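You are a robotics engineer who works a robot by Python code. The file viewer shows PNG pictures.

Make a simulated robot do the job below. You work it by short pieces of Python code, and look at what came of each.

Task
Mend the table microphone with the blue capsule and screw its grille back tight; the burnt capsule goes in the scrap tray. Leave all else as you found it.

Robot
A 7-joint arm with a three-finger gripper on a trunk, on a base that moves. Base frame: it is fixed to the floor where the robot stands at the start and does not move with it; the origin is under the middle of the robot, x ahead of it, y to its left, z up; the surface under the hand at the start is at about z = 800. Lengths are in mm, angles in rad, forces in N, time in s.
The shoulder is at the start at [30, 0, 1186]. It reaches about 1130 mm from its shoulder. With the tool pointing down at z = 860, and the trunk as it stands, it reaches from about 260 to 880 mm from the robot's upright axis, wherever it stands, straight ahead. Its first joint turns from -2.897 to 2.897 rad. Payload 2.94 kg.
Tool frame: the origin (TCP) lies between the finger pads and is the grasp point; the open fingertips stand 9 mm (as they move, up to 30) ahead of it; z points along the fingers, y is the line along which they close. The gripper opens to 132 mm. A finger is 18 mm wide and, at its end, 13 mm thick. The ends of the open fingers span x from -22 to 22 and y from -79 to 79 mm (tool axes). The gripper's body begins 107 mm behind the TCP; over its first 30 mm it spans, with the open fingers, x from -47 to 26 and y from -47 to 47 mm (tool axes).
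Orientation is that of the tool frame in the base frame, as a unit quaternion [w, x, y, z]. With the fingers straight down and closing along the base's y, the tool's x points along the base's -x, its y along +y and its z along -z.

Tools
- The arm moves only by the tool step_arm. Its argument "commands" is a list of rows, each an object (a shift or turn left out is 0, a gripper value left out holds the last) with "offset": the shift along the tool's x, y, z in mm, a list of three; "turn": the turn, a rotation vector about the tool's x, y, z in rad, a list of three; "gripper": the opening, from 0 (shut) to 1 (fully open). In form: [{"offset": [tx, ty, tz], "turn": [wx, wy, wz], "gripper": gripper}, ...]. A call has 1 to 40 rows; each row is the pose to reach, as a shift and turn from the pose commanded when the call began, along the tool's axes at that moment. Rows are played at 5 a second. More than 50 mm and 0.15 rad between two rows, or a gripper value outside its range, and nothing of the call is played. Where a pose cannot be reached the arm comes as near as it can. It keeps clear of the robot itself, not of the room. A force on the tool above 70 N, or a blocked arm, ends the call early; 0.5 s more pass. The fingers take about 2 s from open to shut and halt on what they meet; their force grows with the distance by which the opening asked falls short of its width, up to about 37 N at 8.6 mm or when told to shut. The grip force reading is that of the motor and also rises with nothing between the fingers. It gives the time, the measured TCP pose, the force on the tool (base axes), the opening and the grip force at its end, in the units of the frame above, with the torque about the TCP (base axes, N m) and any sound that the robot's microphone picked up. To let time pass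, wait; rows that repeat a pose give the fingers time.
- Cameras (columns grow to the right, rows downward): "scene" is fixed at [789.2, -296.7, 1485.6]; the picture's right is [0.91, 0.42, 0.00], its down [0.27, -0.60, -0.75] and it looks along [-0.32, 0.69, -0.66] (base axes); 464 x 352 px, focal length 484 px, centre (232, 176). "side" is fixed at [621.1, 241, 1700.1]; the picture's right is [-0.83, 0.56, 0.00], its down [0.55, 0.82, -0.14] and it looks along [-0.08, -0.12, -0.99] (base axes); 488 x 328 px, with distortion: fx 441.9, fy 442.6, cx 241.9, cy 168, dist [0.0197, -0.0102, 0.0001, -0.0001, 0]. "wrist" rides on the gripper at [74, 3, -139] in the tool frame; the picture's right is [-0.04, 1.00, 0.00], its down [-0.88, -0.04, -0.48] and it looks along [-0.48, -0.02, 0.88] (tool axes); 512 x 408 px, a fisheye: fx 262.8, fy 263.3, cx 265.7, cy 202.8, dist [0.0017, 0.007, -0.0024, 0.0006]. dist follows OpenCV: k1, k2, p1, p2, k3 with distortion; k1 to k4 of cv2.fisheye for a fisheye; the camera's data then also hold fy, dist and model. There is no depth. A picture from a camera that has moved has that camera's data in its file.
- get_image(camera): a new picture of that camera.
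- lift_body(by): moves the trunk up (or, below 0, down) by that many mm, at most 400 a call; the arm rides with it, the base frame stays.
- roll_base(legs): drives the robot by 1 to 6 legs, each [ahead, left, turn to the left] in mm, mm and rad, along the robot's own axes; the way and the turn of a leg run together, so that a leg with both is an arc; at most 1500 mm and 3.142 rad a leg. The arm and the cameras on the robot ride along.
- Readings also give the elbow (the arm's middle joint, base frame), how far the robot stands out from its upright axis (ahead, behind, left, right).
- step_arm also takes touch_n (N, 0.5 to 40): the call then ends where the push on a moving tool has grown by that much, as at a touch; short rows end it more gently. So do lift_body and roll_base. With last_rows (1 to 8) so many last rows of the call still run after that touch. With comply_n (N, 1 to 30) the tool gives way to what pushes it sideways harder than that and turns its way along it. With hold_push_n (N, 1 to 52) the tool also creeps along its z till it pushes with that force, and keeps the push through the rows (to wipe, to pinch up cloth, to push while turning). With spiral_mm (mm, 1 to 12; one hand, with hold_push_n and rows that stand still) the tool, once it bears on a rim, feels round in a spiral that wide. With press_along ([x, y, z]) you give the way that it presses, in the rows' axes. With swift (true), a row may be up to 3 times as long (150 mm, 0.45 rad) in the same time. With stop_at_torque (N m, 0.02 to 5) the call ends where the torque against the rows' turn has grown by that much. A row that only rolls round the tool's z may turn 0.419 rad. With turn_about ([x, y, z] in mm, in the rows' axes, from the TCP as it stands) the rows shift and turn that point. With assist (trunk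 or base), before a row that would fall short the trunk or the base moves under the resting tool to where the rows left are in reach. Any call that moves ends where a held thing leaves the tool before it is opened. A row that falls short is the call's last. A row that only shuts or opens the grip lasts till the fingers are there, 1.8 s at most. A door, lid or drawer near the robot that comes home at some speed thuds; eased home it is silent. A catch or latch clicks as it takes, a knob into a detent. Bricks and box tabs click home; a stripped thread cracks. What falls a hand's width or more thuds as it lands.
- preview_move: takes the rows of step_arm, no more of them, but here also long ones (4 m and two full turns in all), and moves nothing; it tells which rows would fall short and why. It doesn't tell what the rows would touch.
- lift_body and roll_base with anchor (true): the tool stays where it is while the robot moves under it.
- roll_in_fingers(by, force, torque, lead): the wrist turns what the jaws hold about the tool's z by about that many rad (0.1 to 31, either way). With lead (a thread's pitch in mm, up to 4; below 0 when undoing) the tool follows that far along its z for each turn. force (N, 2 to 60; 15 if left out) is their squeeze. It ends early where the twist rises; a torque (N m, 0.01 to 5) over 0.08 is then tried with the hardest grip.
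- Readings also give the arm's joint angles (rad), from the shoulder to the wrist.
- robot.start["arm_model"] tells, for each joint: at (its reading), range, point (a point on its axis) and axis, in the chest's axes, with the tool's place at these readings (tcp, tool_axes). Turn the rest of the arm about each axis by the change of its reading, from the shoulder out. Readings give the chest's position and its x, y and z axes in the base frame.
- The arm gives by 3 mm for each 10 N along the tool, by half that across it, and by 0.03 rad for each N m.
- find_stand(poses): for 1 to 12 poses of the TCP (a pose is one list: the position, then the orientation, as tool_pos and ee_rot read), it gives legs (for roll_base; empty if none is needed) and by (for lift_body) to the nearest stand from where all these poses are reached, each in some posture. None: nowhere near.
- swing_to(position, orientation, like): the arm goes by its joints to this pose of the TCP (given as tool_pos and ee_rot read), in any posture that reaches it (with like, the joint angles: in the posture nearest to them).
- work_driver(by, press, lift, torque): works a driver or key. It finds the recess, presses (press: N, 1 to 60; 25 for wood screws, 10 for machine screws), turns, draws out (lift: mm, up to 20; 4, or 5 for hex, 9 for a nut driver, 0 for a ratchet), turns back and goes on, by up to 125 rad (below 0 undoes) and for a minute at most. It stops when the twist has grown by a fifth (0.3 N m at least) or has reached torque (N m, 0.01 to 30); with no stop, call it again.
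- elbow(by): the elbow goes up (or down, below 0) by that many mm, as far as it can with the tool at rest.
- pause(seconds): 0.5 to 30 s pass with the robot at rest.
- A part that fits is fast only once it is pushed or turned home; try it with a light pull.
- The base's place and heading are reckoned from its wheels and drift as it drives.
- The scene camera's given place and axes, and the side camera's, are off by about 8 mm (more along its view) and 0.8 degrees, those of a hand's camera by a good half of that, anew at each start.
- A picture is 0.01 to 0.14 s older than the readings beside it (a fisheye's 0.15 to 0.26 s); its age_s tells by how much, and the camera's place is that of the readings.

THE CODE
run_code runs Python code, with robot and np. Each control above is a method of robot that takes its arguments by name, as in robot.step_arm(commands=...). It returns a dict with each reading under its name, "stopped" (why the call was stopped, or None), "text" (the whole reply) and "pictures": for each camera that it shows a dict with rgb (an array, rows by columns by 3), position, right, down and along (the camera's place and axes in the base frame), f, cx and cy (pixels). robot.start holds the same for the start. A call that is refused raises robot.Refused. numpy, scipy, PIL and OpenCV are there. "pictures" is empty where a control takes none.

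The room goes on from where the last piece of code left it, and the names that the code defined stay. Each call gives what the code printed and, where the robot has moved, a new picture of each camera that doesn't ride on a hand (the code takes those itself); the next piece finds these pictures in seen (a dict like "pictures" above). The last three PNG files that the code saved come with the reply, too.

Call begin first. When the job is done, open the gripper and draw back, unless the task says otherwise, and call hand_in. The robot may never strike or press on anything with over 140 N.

Request:
begin()

```text
The code runs in /workdir/runs/start0.
t: 0.0
tool_pos: [470.5, 50.2, 1163.7]
ee_rot: [-0.001, 0.0, 1.0, -0.001]
contact_force: [0.2, 1.0, 0.2]
ft_torque: [0.01, 0.03, 0.02]
opening: 131.8
grasp_force: 0.0
joint angles: [-0.11, -0.093, 0.304, 1.918, 0.0, 1.011, 0.11]
elbow: [98.1, 7.2, 1618.8]
trunk travel left (down, up): [-250.0, 290.0]
robot x, y, heading: [0.8, -0.1, -0.001]
stands out: [524.0, 270.0, 288.0, 270.0]
chest position: [2.4, 2.1, 1185.6]
chest axes: [[1.0, 0.0, -0.0031], [0.0, 1.0, -0.0013], [0.0031, 0.0013, 1.0]]
at 0 s; pictures: scene, side
```

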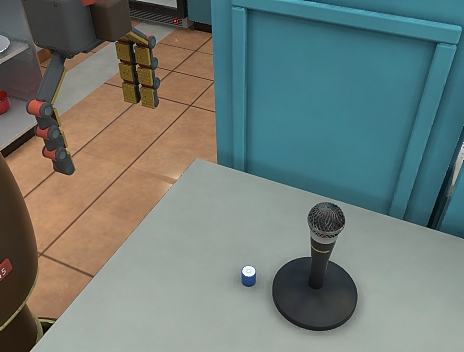

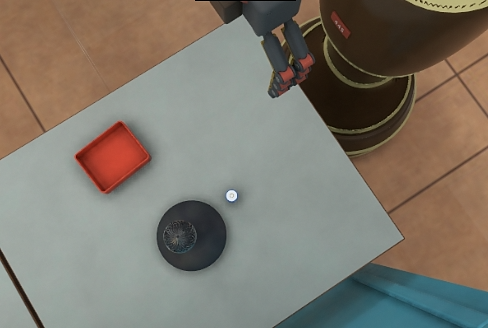

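```python
import numpy as np, cv2, json
from PIL import Image
print({k:(v if k!='pictures' else list(v.keys())) for k,v in robot.start.items()})
for c in ['scene','side','wrist']:
    r=robot.get_image(camera=c)
    p=r['pictures'][c]
    print(c,{k:v for k,v in p.items() if k!='rgb'})
    im=Image.fromarray(p['rgb']); im=im.resize((im.width*3,im.height*3),Image.LANCZOS); im.save(f'{c}.png')
print(r.keys())
```

```text
{'stopped': None, 'text': 't: 0.0\ntool_pos: [470.5, 50.2, 1163.7]\nee_rot: [-0.001, 0.0, 1.0, -0.001]\ncontact_force: [0.2, 1.0, 0.2]\nft_torque: [0.01, 0.03, 0.02]\nopening: 131.8\ngrasp_force: 0.0\njoint angles: [-0.11, -0.093, 0.304, 1.918, 0.0, 1.011, 0.11]\nelbow: [98.1, 7.2, 1618.8]\ntrunk travel left (down, up): [-250.0, 290.0]\nrobot x, y, heading: [0.8, -0.1, -0.001]\nstands out: [524.0, 270.0, 288.0, 270.0]\nchest position: [2.4, 2.1, 1185.6]\nchest axes: [[1.0, 0.0, -0.0031], [0.0, 1.0, -0.0013], [0.0031, 0.0013, 1.0]]', 't': 0.0, 'tool_pos': [470.5, 50.2, 1163.7], 'ee_rot': [-0.001, 0.0, 1.0, -0.001], 'contact_force': [0.2, 1.0, 0.2], 'ft_torque': [0.01, 0.03, 0.02], 'opening': 131.8, 'grasp_force': 0.0, 'joint angles': [-0.11, -0.093, 0.304, 1.918, 0.0, 1.011, 0.11], 'elbow': [98.1, 7.2, 1618.8], 'trunk travel left (down, up)': [-250.0, 290.0], 'robot x, y, heading': [0.8, -0.1, -0.001], 'stands out': [524.0, 270.0, 288.0, 270.0], 'chest position': [2.4, 2.1, 1185.6], 'chest axes': [[1.0, 0.0, -0.0031], [0.0, 1.0, -0.0013], [0.0031, 0.0013, 1.0]], 'pictures': ['scene', 'wrist', 'side'], 'arm_model': {'at': [-0.1103, -0.09198, 0.30351, 1.91812, 0.0, 1.01002, 0.1103], 'range': [[-2.86234, 2.86234], [-1.46608, 2.05949], [-0.45379, 1.65806], [0.03491, 2.56563], [-2.86234, 2.86234], [-2.00713, 2.00713], [-3.00197, 3.00197]], 'point': [[26.9, -1.3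, -176.8], [26.3, -1.5, 1.2], [5.2, -4.0, 223.7], [91.6, 5.4, 433.9], [224.9, 20.2, 399.6], [462.0, 46.6, 251.5], [462.3, 46.7, 181.5]], 'axis': [[0.0031, 0.0013, -1.0], [-0.1101, 0.9939, 0.0009], [-0.1101, 0.9939, 0.0009], [-0.1101, 0.9939, 0.0009], [0.8444, 0.094, -0.5274], [-0.1101, 0.9939, 0.0009], [0.0052, 0.0015, -1.0]], 'slides': [False, False, False, False, False, False, False], 'tcp': [463.4, 47.0, -16.4], 'tool_axes': [[-1.0, -0.0001, -0.0052], [-0.0001, 1.0, 0.0015], [0.0052, 0.0015, -1.0]]}}
scene {'position': array([ 789.2, -296.7, 1485.6]), 'right': array([0.9081, 0.4188, 0.    ]), 'down': array([ 0.2749, -0.596 , -0.7545]), 'along': array([-0.3159,  0.6851, -0.6563]), 'f': 483.6, 'cx': 232.0, 'cy': 176.0, 'age_s': 0.067}
side {'position': array([ 621.1,  241. , 1700.1]), 'right': array([-0.8283,  0.5604,  0.    ]), 'down': array([ 0.5549,  0.8202, -0.139 ]), 'along': array([-0.0779, -0.1152, -0.9903]), 'f': 441.9, 'cx': 241.9, 'cy': 168.0, 'fy': 442.6, 'dist': array([ 0.0197, -0.0102,  0.0001, -0.0001,  0.    ]), 'model': 'radial', 'age_s': 0.065}
wrist {'position': array([ 397.7,   54.4, 1304.6]), 'right': array([ 0.0434,  0.9991, -0.0017]), 'down': array([ 0.8795, -0.0374,  0.4744]), 'along': array([ 0.474 , -0.0221, -0.8803]), 'f': 262.8, 'cx': 265.7, 'cy': 202.8, 'fy': 263.3, 'dist': array([ 0.0017,  0.007 , -0.0024,  0.0006]), 'model': 'fisheye', 'age_s': 0.22}
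dict_keys(['stopped', 'text', 'taken', 'pictures'])
at 0 s; pictures: scene.png, side.png, wrist.png
```

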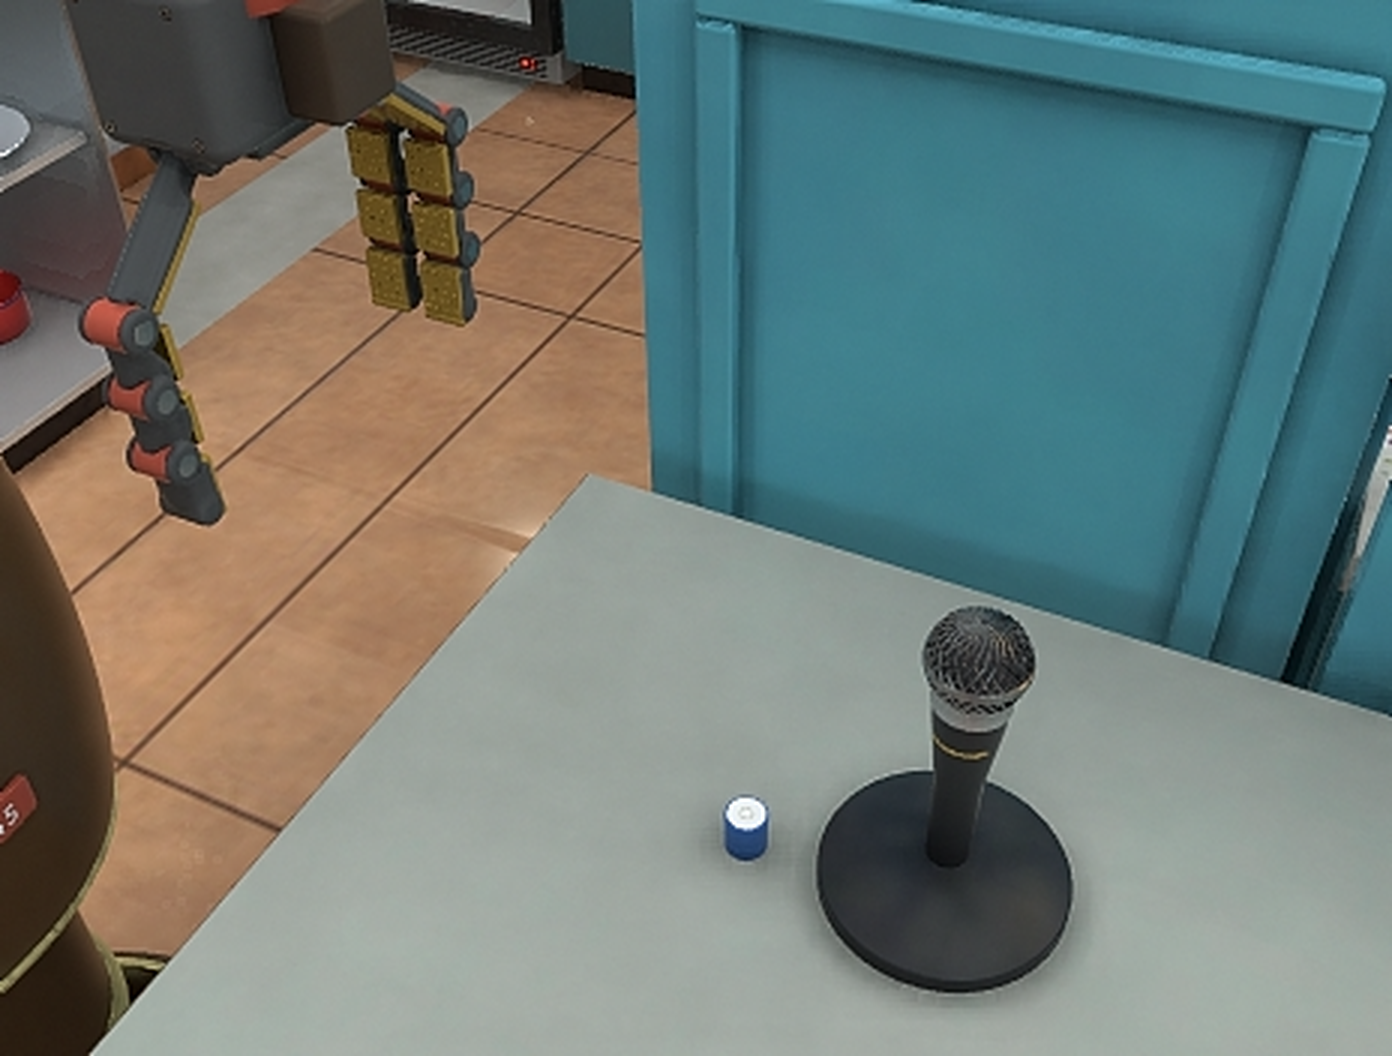

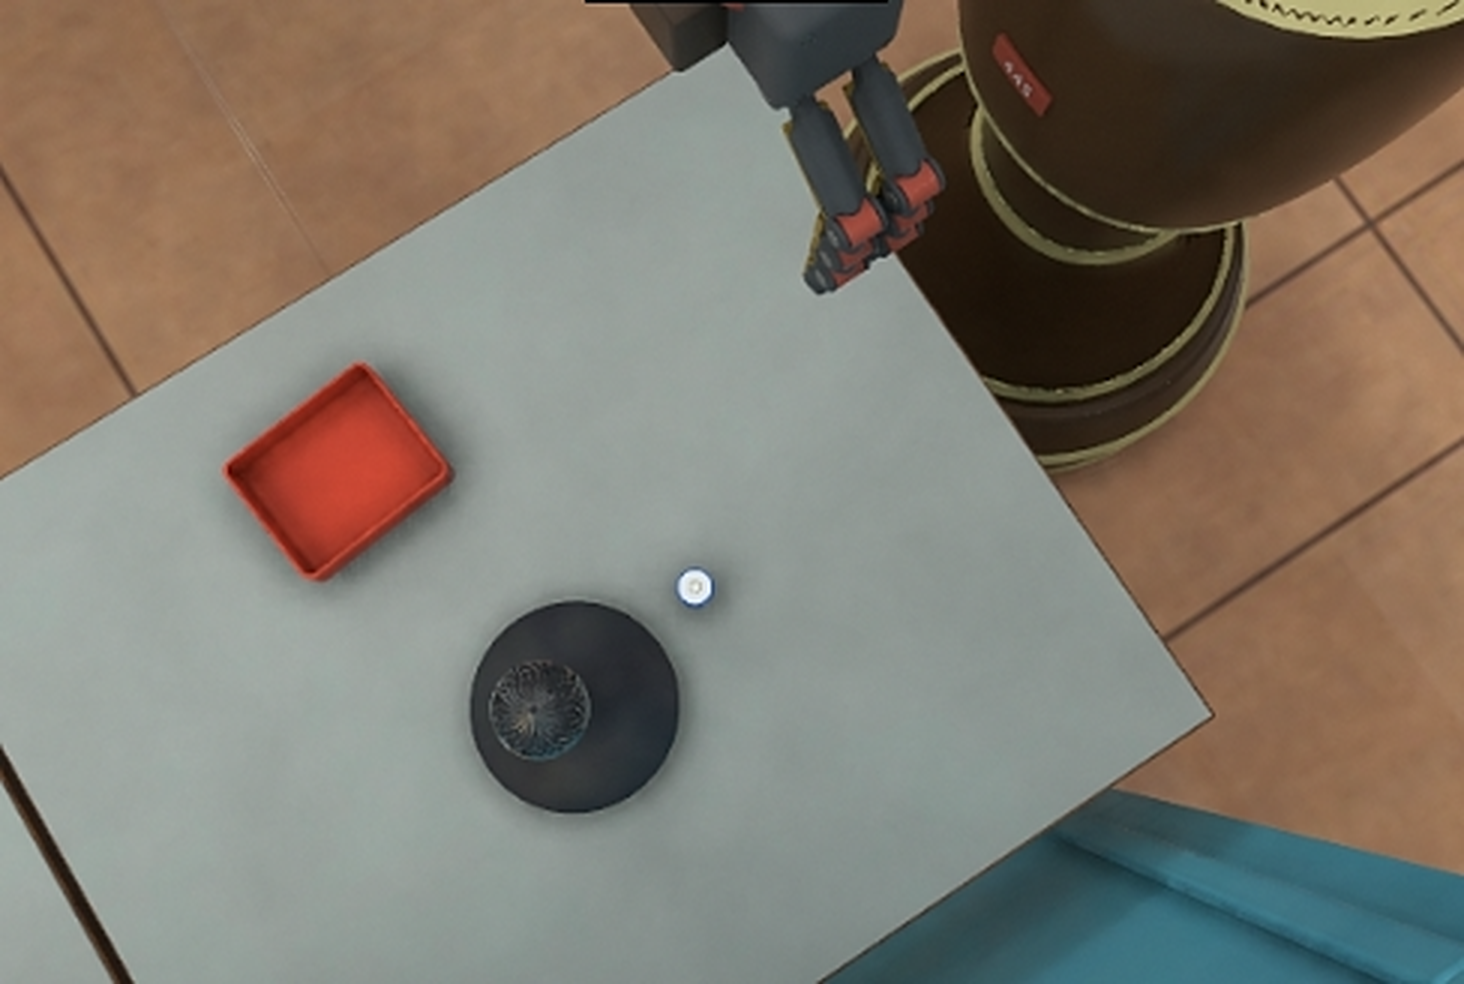

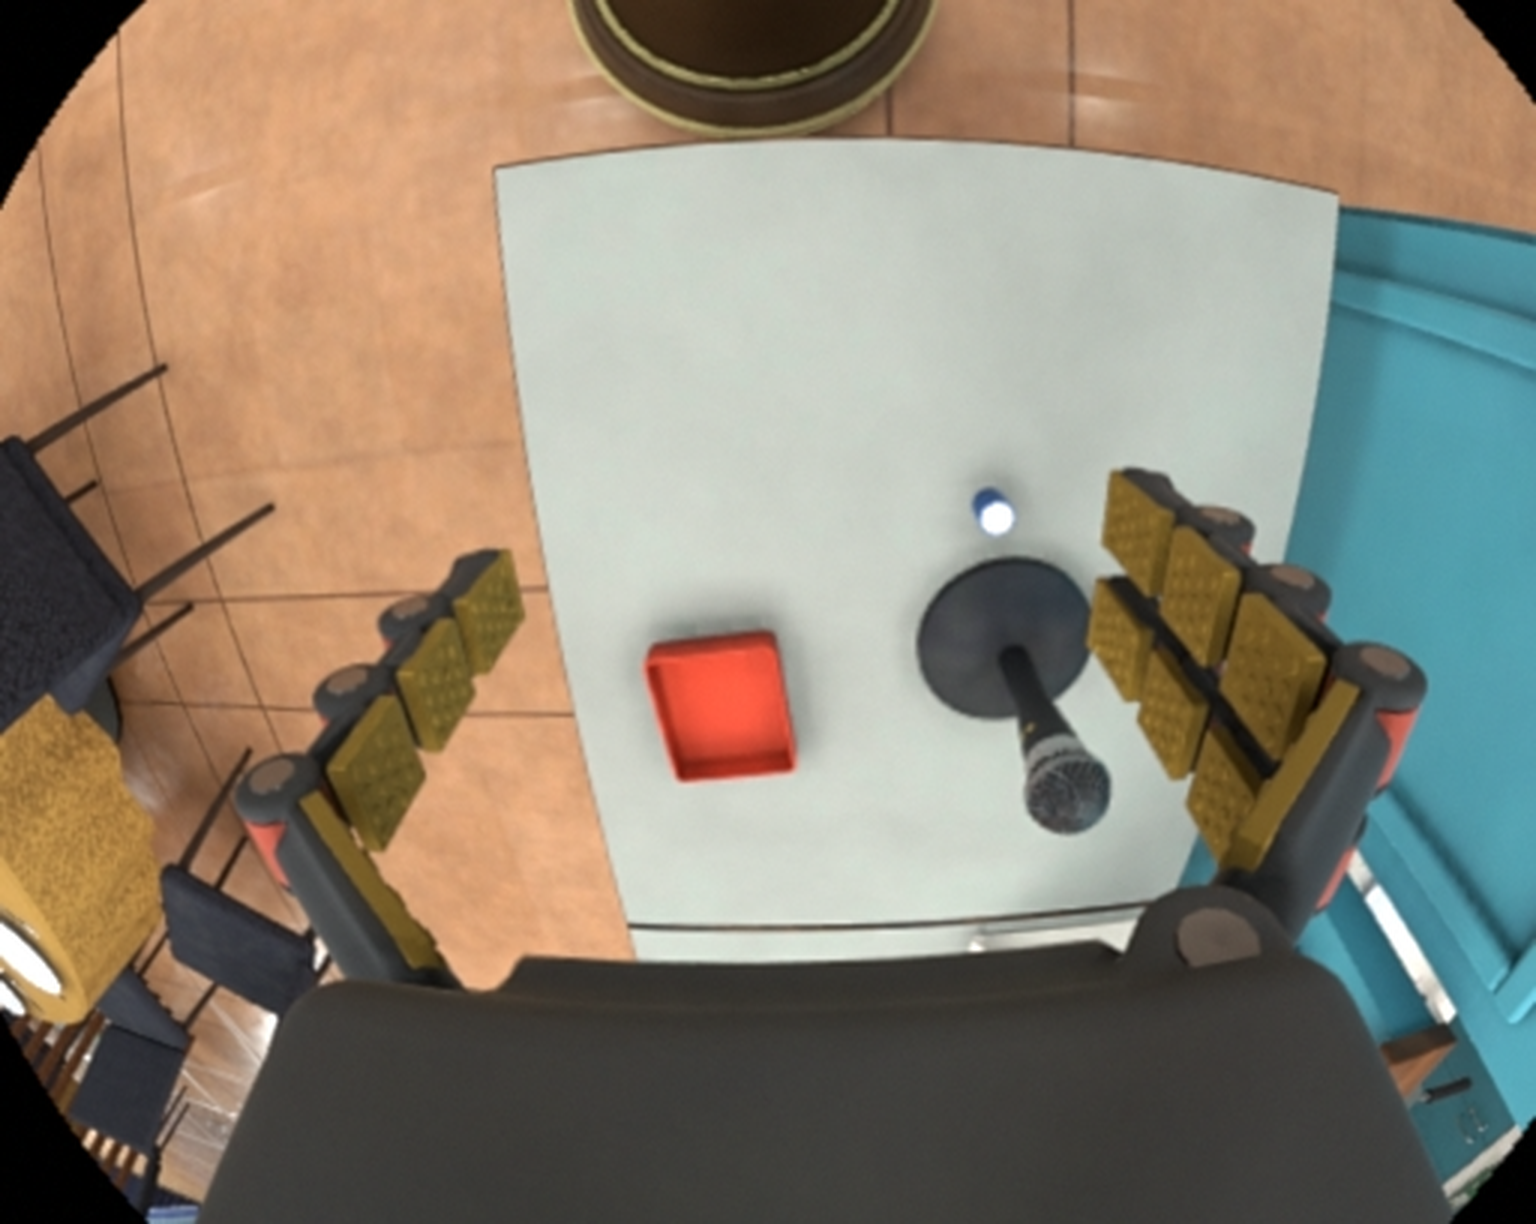

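```python
from scipy.spatial.transform import Rotation as Rot
def ray(p,u,v):
    m=p.get('model')
    fy=p.get('fy',p['f'])
    K=np.array([[p['f'],0,p['cx']],[0,fy,p['cy']],[0,0,1.]])
    pt=np.array([[[u,v]]],float)
    if m=='fisheye':
        x,y=cv2.fisheye.undistortPoints(pt,K,np.array(p['dist'],float))[0,0]
    elif m=='radial':
        x,y=cv2.undistortPoints(pt,K,np.array(p['dist'],float))[0,0]
    else:
        x,y=(u-p['cx'])/p['f'],(v-p['cy'])/fy
    d=x*np.array(p['right'])+y*np.array(p['down'])+np.array(p['along'])
    return np.array(p['position'],float),d/np.linalg.norm(d)
def proj(p,X):
    X=np.atleast_2d(np.array(X,float))-np.array(p['position'])
    c=np.stack([X@p['right'],X@p['down'],X@p['along']],1)
    m=p.get('model'); fy=p.get('fy',p['f'])
    if m=='fisheye':
        r=np.hypot(c[:,0],c[:,1]); th=np.arctan2(r,c[:,2]); k=p['dist']
        td=th*(1+k[0]*th**2+k[1]*th**4+k[2]*th**6+k[3]*th**8)
        x=c[:,0]/np.maximum(r,1e-9)*td; y=c[:,1]/np.maximum(r,1e-9)*td
    else:
        x=c[:,0]/c[:,2]; y=c[:,1]/c[:,2]
        if m=='radial':
            k=p['dist']; r2=x*x+y*y; s=1+k[0]*r2+k[1]*r2**2+k[4]*r2**3
            x,y=x*s+2*k[2]*x*y+k[3]*(r2+2*x*x), y*s+k[2]*(r2+2*y*y)+2*k[3]*x*y
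    return np.stack([x*p['f']+p['cx'],y*fy+p['cy']],1)
def tri(rs):
    A=np.zeros((3,3));b=np.zeros(3)
    for o,d in rs:
        M=np.eye(3)-np.outer(d,d);A+=M;b+=M@o
    X=np.linalg.solve(A,b)
    return X,[round(float(np.linalg.norm(np.cross(X-o,d))),1) for o,d in rs]
def onz(p,u,v,z):
    o,d=ray(p,u,v); return o+d*(z-o[2])/d[2]
def snap(c):
    return robot.get_image(camera=c)['pictures'][c]
def save(p,name,box=None,s=3):
    im=Image.fromarray(p['rgb'])
    if box: im=im.crop(box)
    im=im.resize((int(im.width*s),int(im.height*s)),Image.BICUBIC); im.save(name)
P0={c:snap(c) for c in ['scene','side','wrist']}
def q(u,v): return ((u+.5)/3-.5,(v+.5)/3-.5)
print('cap top',tri([ray(P0['scene'],*q(746,812)),ray(P0['side'],*q(695,586)),ray(P0['wrist'],*q(996,517))]))
print('ball',tri([ray(P0['scene'],*q(979,660)),ray(P0['side'],*q(540,709)),ray(P0['wrist'],*q(1067,790))]))
print('base',tri([ray(P0['scene'],*q(945,873)),ray(P0['side'],*q(575,706)),ray(P0['wrist'],*q(1005,640))]))
print('corner',tri([ray(P0['scene'],*q(589,475)),ray(P0['side'],*q(1213,715)),ray(P0['wrist'],*q(1338,192))]))
for a,b in [((362,363),(775,632)),((453,474),(1,1))]: pass
for uv in [(362,363),(453,474),(316,581),(223,469)]: print(onz(P0['side'],*q(*uv),825))
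for uv in [(648,652),(775,632),(796,770),(679,781)]: print(onz(P0['wrist'],*q(*uv),825))
```

```text
cap top (array([597.21014974, 176.41787409, 827.00365535]), [4.7, 4.9, 5.7])
ball (array([707.05471977, 196.78997459, 976.62191305]), [5.6, 5.2, 6.3])
base (array([707.85917177, 197.27176021, 805.14090592]), [7.1, 5.6, 7.3])
corner (array([356.83301633, 438.51312564, 798.98472195]), [3.9, 3.7, 5.4])
[702.13627956 -78.9844985  825.        ]
[692.03513867  19.41658127 825.        ]
[805.10806324  29.18139099 825.        ]
[817.0834646  -69.22636928 825.        ]
[686.1651194  -67.38245704 825.        ]
[673.23222014  25.36930135 825.        ]
[799.27185979  34.47541642 825.        ]
[808.1881482  -60.12362913 825.        ]
at 0 s; pictures: none, as the robot has not moved
```

```python
S={'r':robot.start}
def Rq(qq): return Rot.from_quat([qq[1],qq[2],qq[3],qq[0]])
def pose():
    r=S['r']; return np.array(r['tool_pos'],float),Rq(r['ee_rot'])
def rep(r,full=False):
    S['r']=r if 'tool_pos' in r else S['r']
    if full: print(r['text']); return r
    known=('t:','tool_pos','ee_rot','contact_force','ft_torque','opening','grasp_force','joint angles','elbow','trunk travel','robot x','stands out','chest')
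    extra=[l for l in r['text'].split('\n') if not l.startswith(known)]
    print('t',r.get('t'),'p',r.get('tool_pos'),'q',r.get('ee_rot'),'F',r.get('contact_force'),'T',r.get('ft_torque'),'op',r.get('opening'),'gf',r.get('grasp_force'),'j',r.get('joint angles'),'stop',r['stopped'],extra)
    return r
R0=Rot.from_matrix(np.array([[-1,0,0],[0,1,0],[0,0,-1.]]).T)
def Rdown(yaw=0.): return Rot.from_euler('z',yaw)*R0
def rows_to(p,R,step=40,astep=0.12,g=None,hold=0):
    p0,Rc=pose()
    d=Rc.inv().apply(np.array(p,float)-p0); w=(Rc.inv()*R).as_rotvec()
    n=int(max(1,np.ceil(np.linalg.norm(d)/step),np.ceil(np.linalg.norm(w)/astep)))
    rows=[]
    for i in range(1,n+1):
        row={'offset':list(map(float,d*i/n)),'turn':list(map(float,w*i/n))}
        if g is not None: row['gripper']=g
        rows.append(row)
    rows+= [dict(rows[-1]) for _ in range(hold)]
    return rows
def go(p,R=None,step=40,astep=0.12,g=None,hold=0,**kw):
    if R is None: R=pose()[1]
    return rep(robot.step_arm(commands=rows_to(p,R,step,astep,g,hold),**kw))
def rel(d=(0,0,0),w=(0,0,0),n=1,g=None,hold=0,**kw):
    # d in base axes, w in tool axes
    p0,Rc=pose(); d=Rc.inv().apply(np.array(d,float)); w=np.array(w,float)
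    rows=[]
    for i in range(1,n+1):
        row={'offset':list(map(float,d*i/n)),'turn':list(map(float,w*i/n))}
        if g is not None: row['gripper']=g
        rows.append(row)
    rows+= [dict(rows[-1]) for _ in range(hold)]
    return rep(robot.step_arm(commands=rows,**kw))
W=[]
def wshot(name='w.png',box=None,s=3):
    rep(robot.pause(seconds=0.5))
    p=snap('wrist'); p['tp'],p['tR']=pose(); W.append(p); save(p,name,box,s); print('shot',len(W)-1,p['position']); return p
go([600,197,1080],Rdown(0))
p=wshot()
```

```text
t 2.5 p [601.2, 195.5, 1083.2] q [-0.001, 0.0, 1.0, -0.001] F [0.0, 0.5, 0.5] T [-0.02, 0.03, 0.02] op 131.8 gf 0.1 j [-0.328, 0.318, 0.309, 1.548, 0.0, 0.963, 0.328] stop None ["joints allow a turn about the tool's z of: [2.618, -3.316]"]
t 3.0 p [601.5, 195.7, 1083.0] q [-0.001, 0.0, 1.0, -0.001] F [-0.8, 0.4, -0.7] T [0.0, 0.03, 0.01] op 131.8 gf 0.1 j [-0.328, 0.319, 0.309, 1.548, 0.0, 0.965, 0.328] stop None ['mean force: [-0.42, -0.55, 0.09]']
shot 0 [ 528.5  198.7 1223.8]
at 3 s; pictures: scene, side, w.png
```

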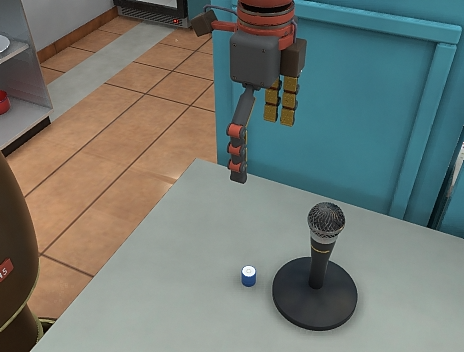

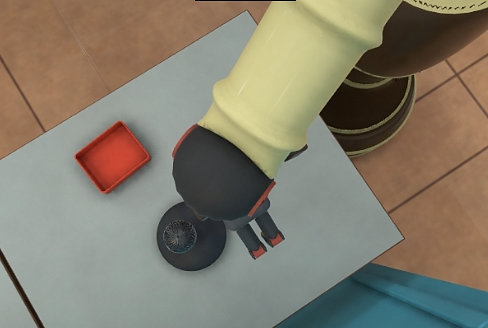

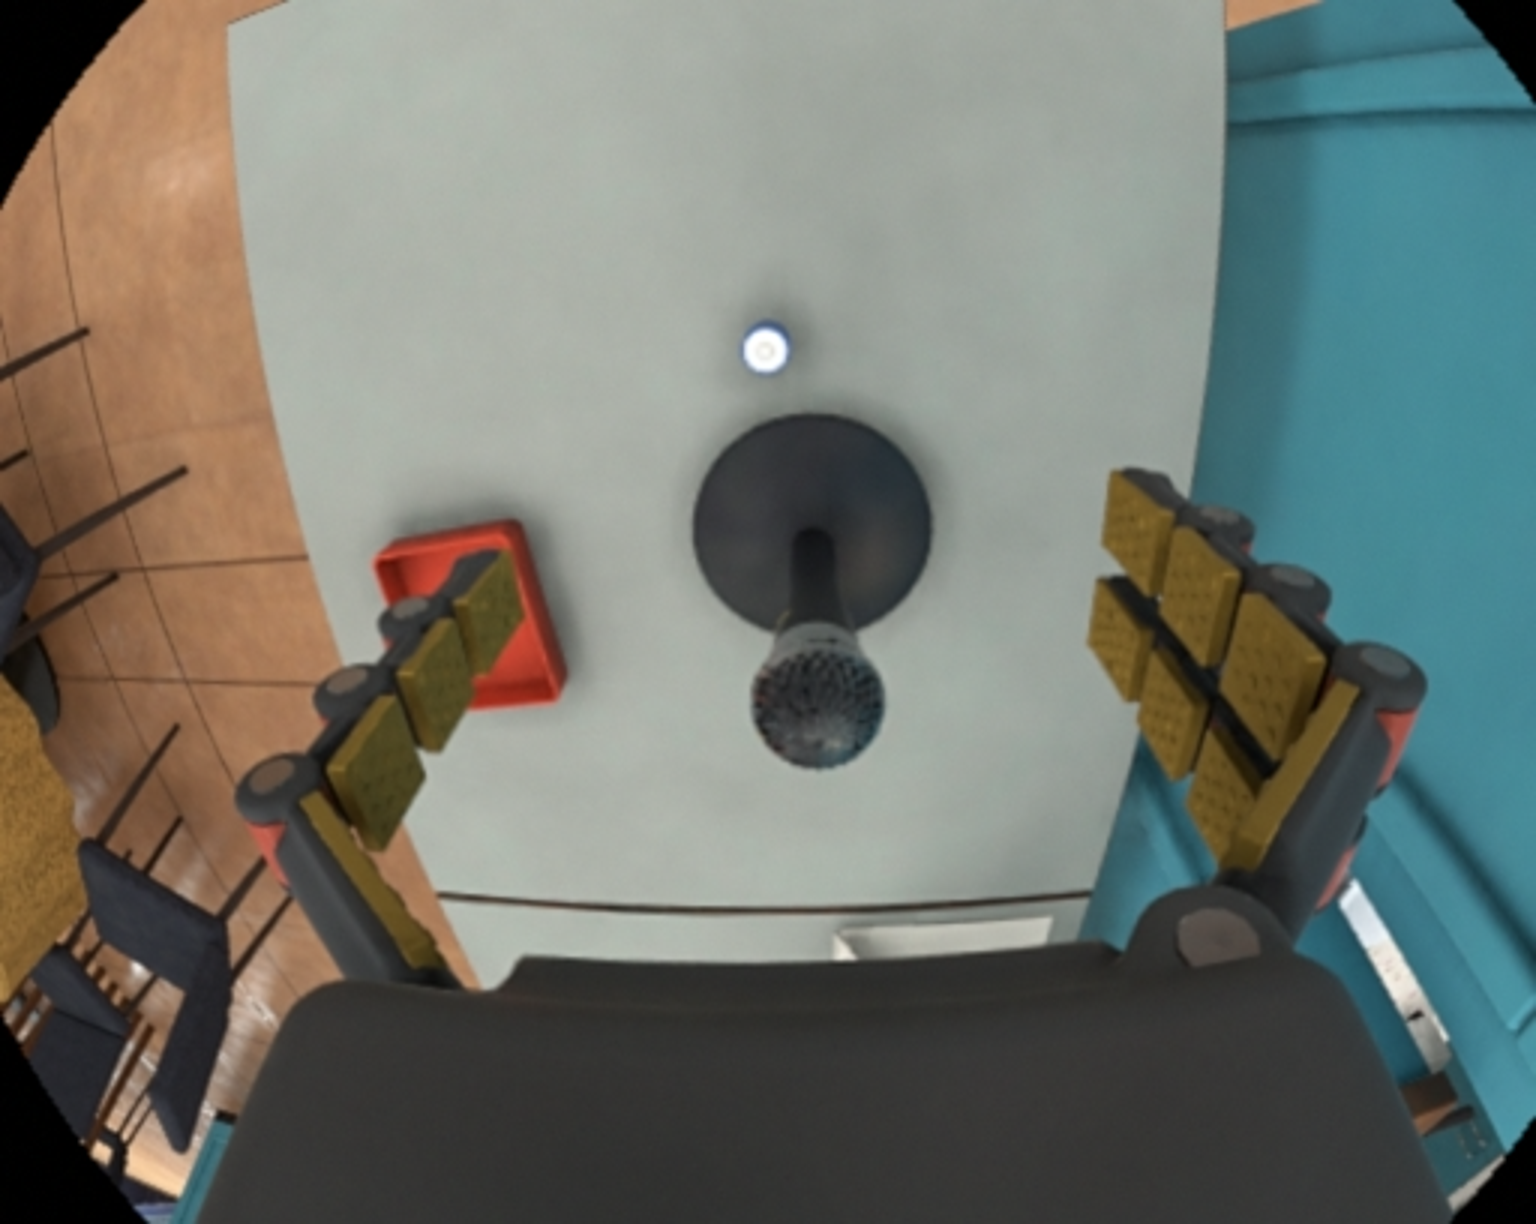

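```python
ims=[]
for pos,yaw in [([690,197,1045],0),([690,197,1045],1.2),([680,190,1045],2.4),([690,197,1045],-1.2)]:
    if yaw==-1.2: go(pos,Rdown(0.6))
    go(pos,Rdown(yaw),astep=0.14)
    p=wshot()
    ims.append(p['rgb'])
im=Image.fromarray(np.vstack([np.hstack(ims[:2]),np.hstack(ims[2:])])); im=im.resize((im.width*3//2,im.height*3//2),Image.BICUBIC); im.save('w.png')
```

```text
t 4.1 p [687.6, 197.6, 1046.5] q [0.002, -0.001, 1.0, 0.0] F [-0.4, -0.2, -0.4] T [-0.01, -0.04, 0.02] op 131.8 gf 0.2 j [-0.29, 0.541, 0.271, 1.318, 0.0, 1.004, 0.29] stop None ["joints allow a turn about the tool's z of: [2.618, -3.142]"]
t 4.6 p [687.7, 196.2, 1045.5] q [0.002, -0.001, 1.0, 0.0] F [-0.2, 0.1, 0.8] T [0.0, 0.0, -0.03] op 131.8 gf 0.0 j [-0.29, 0.541, 0.271, 1.318, 0.0, 1.002, 0.29] stop None ['mean force: [-0.15, 0.06, -0.19]']
shot 1 [ 614.6  201.7 1184.4]
t 7.4 p [689.6, 198.7, 1042.6] q [-0.001, -0.562, 0.827, -0.001] F [-0.3, 0.0, 0.0] T [-0.01, 0.0, 0.01] op 131.8 gf 0.0 j [-0.291, 0.546, 0.274, 1.304, 0.0, 1.014, -0.902] stop None ["joints allow a turn about the tool's z of: [3.84, -2.094]"]
t 7.9 p [689.9, 198.7, 1042.7] q [-0.001, -0.561, 0.828, 0.0] F [0.2, -0.5, -0.3] T [0.02, -0.01, 0.01] op 131.8 gf 0.1 j [-0.291, 0.548, 0.274, 1.302, 0.0, 1.014, -0.902] stop None ['mean force: [0.21, 0.01, 0.18]']
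shot 2 [ 660.1  131.8 1184.2]
t 10.1 p [680.1, 189.6, 1047.0] q [-0.001, 0.934, -0.358, -0.001] F [0.4, 0.4, 0.2] T [0.02, -0.02, 0.03] op 131.8 gf 0.1 j [-0.281, 0.508, 0.293, 1.337, 0.003, 0.997, -2.131] stop None ["joints allow a turn about the tool's z of: [5.061, -0.873]"]
t 10.6 p [680.2, 189.8, 1047.1] q [-0.001, 0.933, -0.359, 0.0] F [0.1, 0.3, 0.8] T [-0.03, 0.02, -0.02] op 131.8 gf 0.0 j [-0.283, 0.508, 0.293, 1.337, 0.003, 0.997, -2.126] stop None ['mean force: [-0.06, 0.21, -0.02]']
shot 3 [ 732.1  138.6 1187.7]
t 14.1 p [690.2, 197.0, 1045.5] q [-0.002, -0.295, 0.956, 0.003] F [-0.1, -1.0, -0.3] T [0.02, 0.01, -0.02] op 131.8 gf 0.1 j [-0.286, 0.538, 0.291, 1.29, 0.007, 1.018, -0.318] stop None ["joints allow a turn about the tool's z of: [3.316, -2.618]"]
t 17.1 p [689.1, 195.4, 1043.3] q [0.003, 0.565, 0.825, 0.0] F [0.4, -0.6, 0.0] T [-0.01, -0.02, 0.0] op 131.8 gf 0.0 j [-0.291, 0.529, 0.304, 1.292, -0.007, 1.009, 1.494] stop None ["joints allow a turn about the tool's z of: [1.396, -4.363]"]
t 17.6 p [689.1, 195.3, 1043.5] q [0.004, 0.564, 0.826, -0.001] F [0.4, -0.2, 0.3] T [0.0, -0.04, 0.02] op 131.8 gf 0.0 j [-0.291, 0.529, 0.304, 1.292, -0.007, 1.009, 1.489] stop None ['mean force: [-0.41, -0.06, 0.14]']
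shot 4 [ 664.5  267.2 1183.2]
at 18 s; pictures: scene, side, w.png
```

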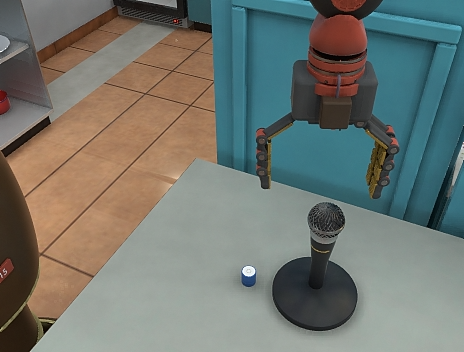

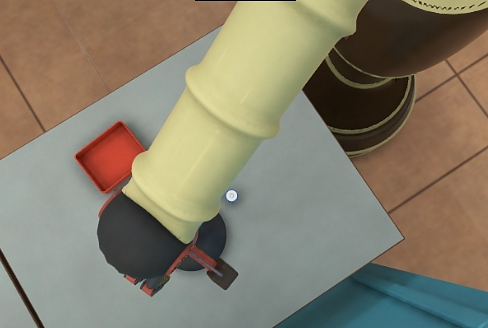

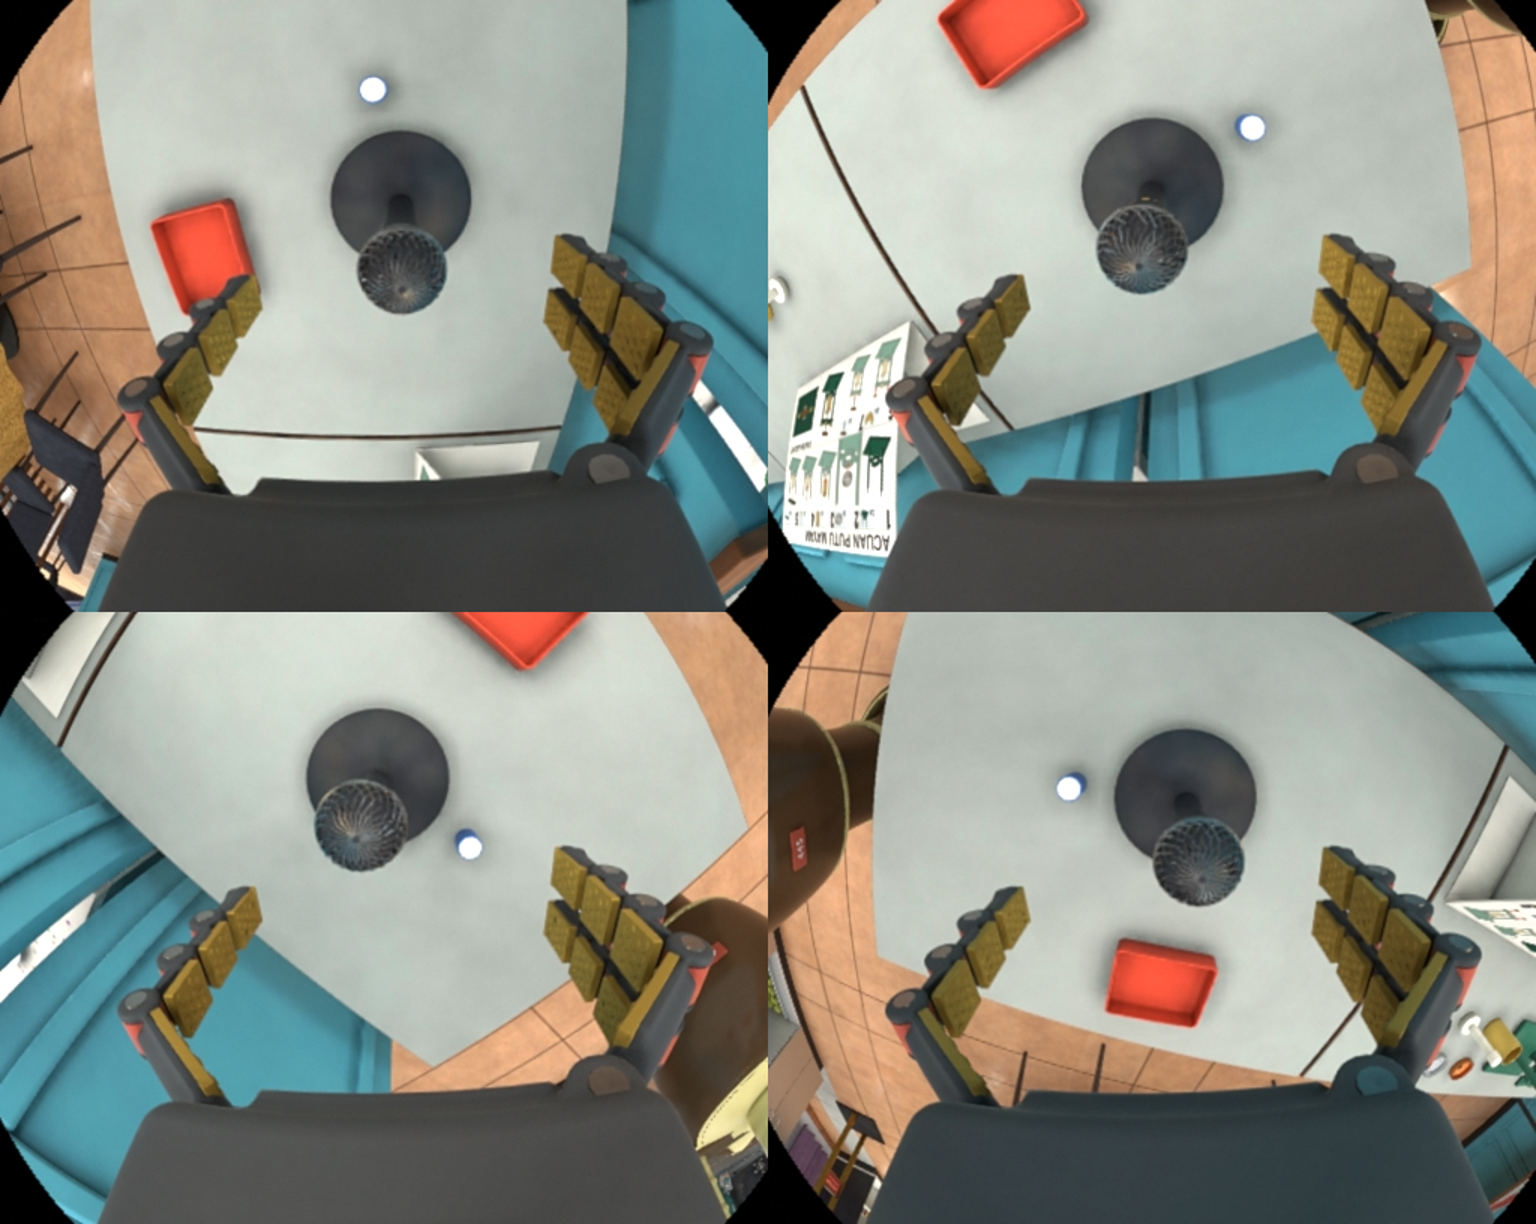

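```python
from scipy.optimize import least_squares
from scipy.ndimage import map_coordinates, gaussian_filter, label
P0['wrist']['tp']=np.array(robot.start['tool_pos']);P0['wrist']['tR']=Rq(robot.start['ee_rot'])
def corr(p,x):
    # x: 3 shift (tool axes), 3 rotation (tool axes)
    R=p['tR']; dR=R*Rot.from_rotvec(x[3:6])*R.inv()
    o=dict(p); o['position']=np.array(p['position'])+R.apply(x[:3])
    for k in('right','down','along'): o[k]=dR.apply(p[k])
    return o
def white_c(p,uv,r=14):
    u,v=int(round(uv[0])),int(round(uv[1])); a=p['rgb'][v-r:v+r+1,u-r:u+r+1].astype(float)
    m=a[...,0]>225
    lab,n=label(m); k=np.argmax(np.bincount(lab.ravel())[1:])+1
    from scipy.ndimage import binary_fill_holes
    m=binary_fill_holes(lab==k); yy,xx=np.nonzero(m)
    return np.array([xx.mean()+u-r,yy.mean()+v-r]),np.sqrt(m.sum()/np.pi)
def edge_pts(p,c,r0,span=6,n=72,minc=50):
    g=p['rgb'].astype(float).mean(2); out=[]
    for a in np.linspace(0,2*np.pi,n,endpoint=False):
        rr=np.arange(r0-span,r0+span,0.1); u=c[0]+rr*np.cos(a); v=c[1]+rr*np.sin(a)
        s=map_coordinates(g,[v,u],order=1)
        hi=s[-10:].mean(); lo=np.median(s[:30])
        if hi<130 or hi-lo<minc: continue
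        th=(hi+lo)/2; idx=np.nonzero(s<th)[0]
        if len(idx)==0: continue
        i=idx[-1]; out.append((u[i],v[i]))
    return np.array(out)
views=[P0['wrist']]+W[:5]
obs=[]
for p in views:
    cu=proj(p,[597,176,827])[0]; c,rr=white_c(p,cu)
    bu=proj(p,[707,197,977])[0]; d=np.linalg.norm(p['position']-[707,197,977]); rb=np.arcsin(26/d)*263
    e=edge_pts(p,bu,rb,7)
    obs.append((c,e)); print(cu,c,rr,bu,rb,len(e))
def res(x):
    out=[]
    for p,(c,e) in zip(views,obs):
        pc=corr(p,x)
        out+=list((proj(pc,x[6:9])[0]-c)/0.4)
        if len(e):
            D=x[9:12]-pc['position']; L=np.linalg.norm(D)
            ang=np.array([np.arccos(ray(pc,*uv)[1]@D/L) for uv in e])
            out+=list((ang-np.arcsin(x[12]/L))*263/1.5)
    out+=list(x[:3]/3)+list(x[3:6]/0.005)
    return np.array(out)
x0=np.r_[np.zeros(6),597,176,827,707,197,977,26]
sol=least_squares(res,x0,loss='soft_l1'); print(np.round(sol.x,4)); print(np.round(np.sqrt(np.diag(np.linalg.inv(sol.jac.T@sol.jac))),3))
for p,(c,e) in zip(views,obs): print(np.round(proj(corr(p,sol.x),sol.x[6:9])[0]-c,2))
CX=sol.x[:6].copy()
```

```text
[331.24405672 174.79936498] [332.         172.43076923] 4.54864184146723 [355.33425301 266.67712549] 14.477104379068654 62
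[253.16637261 118.51768315] [254.56557377 116.41803279] 6.231677632421503 [271.26576918 237.70869613] 22.477165776350336 61
[245.20169596  59.50681751] [247.96825397  59.17460317] 7.756324418739616 [264.97341466 181.96543443] 30.176192779897388 47
[322.78946192  84.89857672] [322.73184358  84.81564246] 7.54834217738561 [247.0797869  168.27656435] 30.841710968232686 45
[312.61469543 158.52312242] [313.08666667 156.98      ] 6.90988298942671 [236.8934885  143.85312716] 31.143298947414834 40
[197.06162426 119.14943409] [199.98181818 117.53939394] 7.247146419131151 [285.30242292 168.06275655] 30.882499156875845 45
[ 1.708900e+00 -1.214700e+00 -1.052000e-01  1.600000e-03 -5.400000e-03
  2.300000e-03  5.966905e+02  1.766995e+02  8.189880e+02  7.072095e+02
  1.967628e+02  9.700029e+02  2.610500e+01]
[5.970e-01 5.430e-01 2.996e+00 2.000e-03 2.000e-03 2.000e-03 5.930e-01
 4.030e-01 3.775e+00 2.060e-01 1.810e-01 3.243e+00 2.000e-01]
[-0.19 -0.05]
[0.61 0.59]
[-0.48  0.07]
[ 0.56 -0.14]
[-0.24 -0.22]
[-0.24 -0.21]
at 18 s; pictures: none, as the robot has not moved
```

```python
go([600,197,1060],Rdown(0),astep=0.14)
def Rtilt(t,yaw=0): return Rot.from_euler('z',yaw)*Rot.from_euler('y',-t)*R0
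print(Rtilt(0.9).apply([0,0,1]))
print(robot.preview_move(commands=rows_to([640,197,960],Rtilt(0.9)))['text'])
```

```text
t 20.5 p [598.2, 198.3, 1061.4] q [0.001, 0.0, 1.0, 0.001] F [-0.8, -0.2, -0.1] T [-0.01, 0.02, -0.01] op 131.8 gf 0.1 j [-0.332, 0.302, 0.377, 1.531, 0.005, 0.923, 0.33] stop None ["joints allow a turn about the tool's z of: [2.618, -3.316]"]
[ 0.78332691  0.         -0.62160997]
every row is in reach
at 21 s; pictures: scene, side
```

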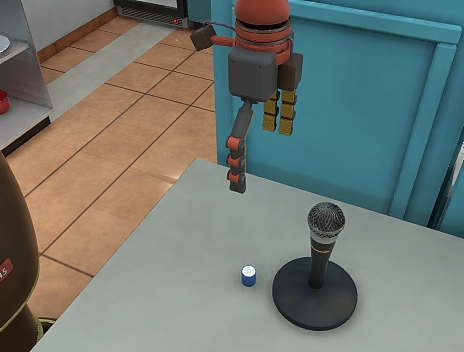

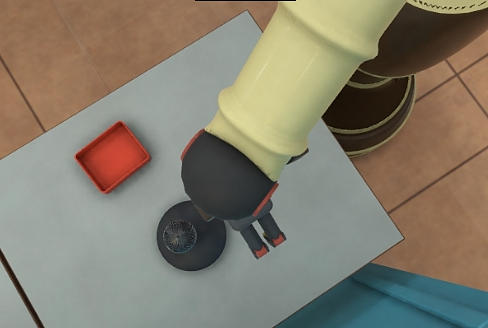

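```python
go([630,197,1000],Rtilt(0.9))
go([655,197,965],Rtilt(0.9))
p=wshot('w.png'); save(p,'w2.png',(190,110,340,300),7)
```

```text
t 23.3 p [631.8, 197.4, 999.9] q [0.433, 0.0, 0.901, 0.003] F [-0.4, 0.9, -0.3] T [0.03, 0.0, 0.0] op 131.8 gf 0.1 j [-0.461, -0.457, 1.545, 1.29, -1.789, 0.358, 2.107] stop None ["joints allow a turn about the tool's z of: [0.873, -5.76]"]
t 24.2 p [655.2, 196.5, 966.3] q [0.435, 0.001, 0.9, -0.001] F [-0.7, -0.5, -0.5] T [-0.02, 0.04, -0.05] op 131.8 gf 0.0 j [-0.442, -0.332, 1.557, 1.199, -1.939, 0.368, 2.248] stop None ["joints allow a turn about the tool's z of: [0.873, -5.76]"]
t 24.7 p [655.2, 196.4, 965.4] q [0.435, 0.001, 0.9, -0.001] F [0.1, -0.2, -0.2] T [0.0, -0.02, 0.01] op 131.8 gf 0.1 j [-0.442, -0.33, 1.559, 1.197, -1.941, 0.368, 2.25] stop None ['mean force: [-0.33, 0.16, 0.11]']
shot 5 [499.7 199.  993.9]
at 25 s; pictures: scene, side, w.png, w2.png
```

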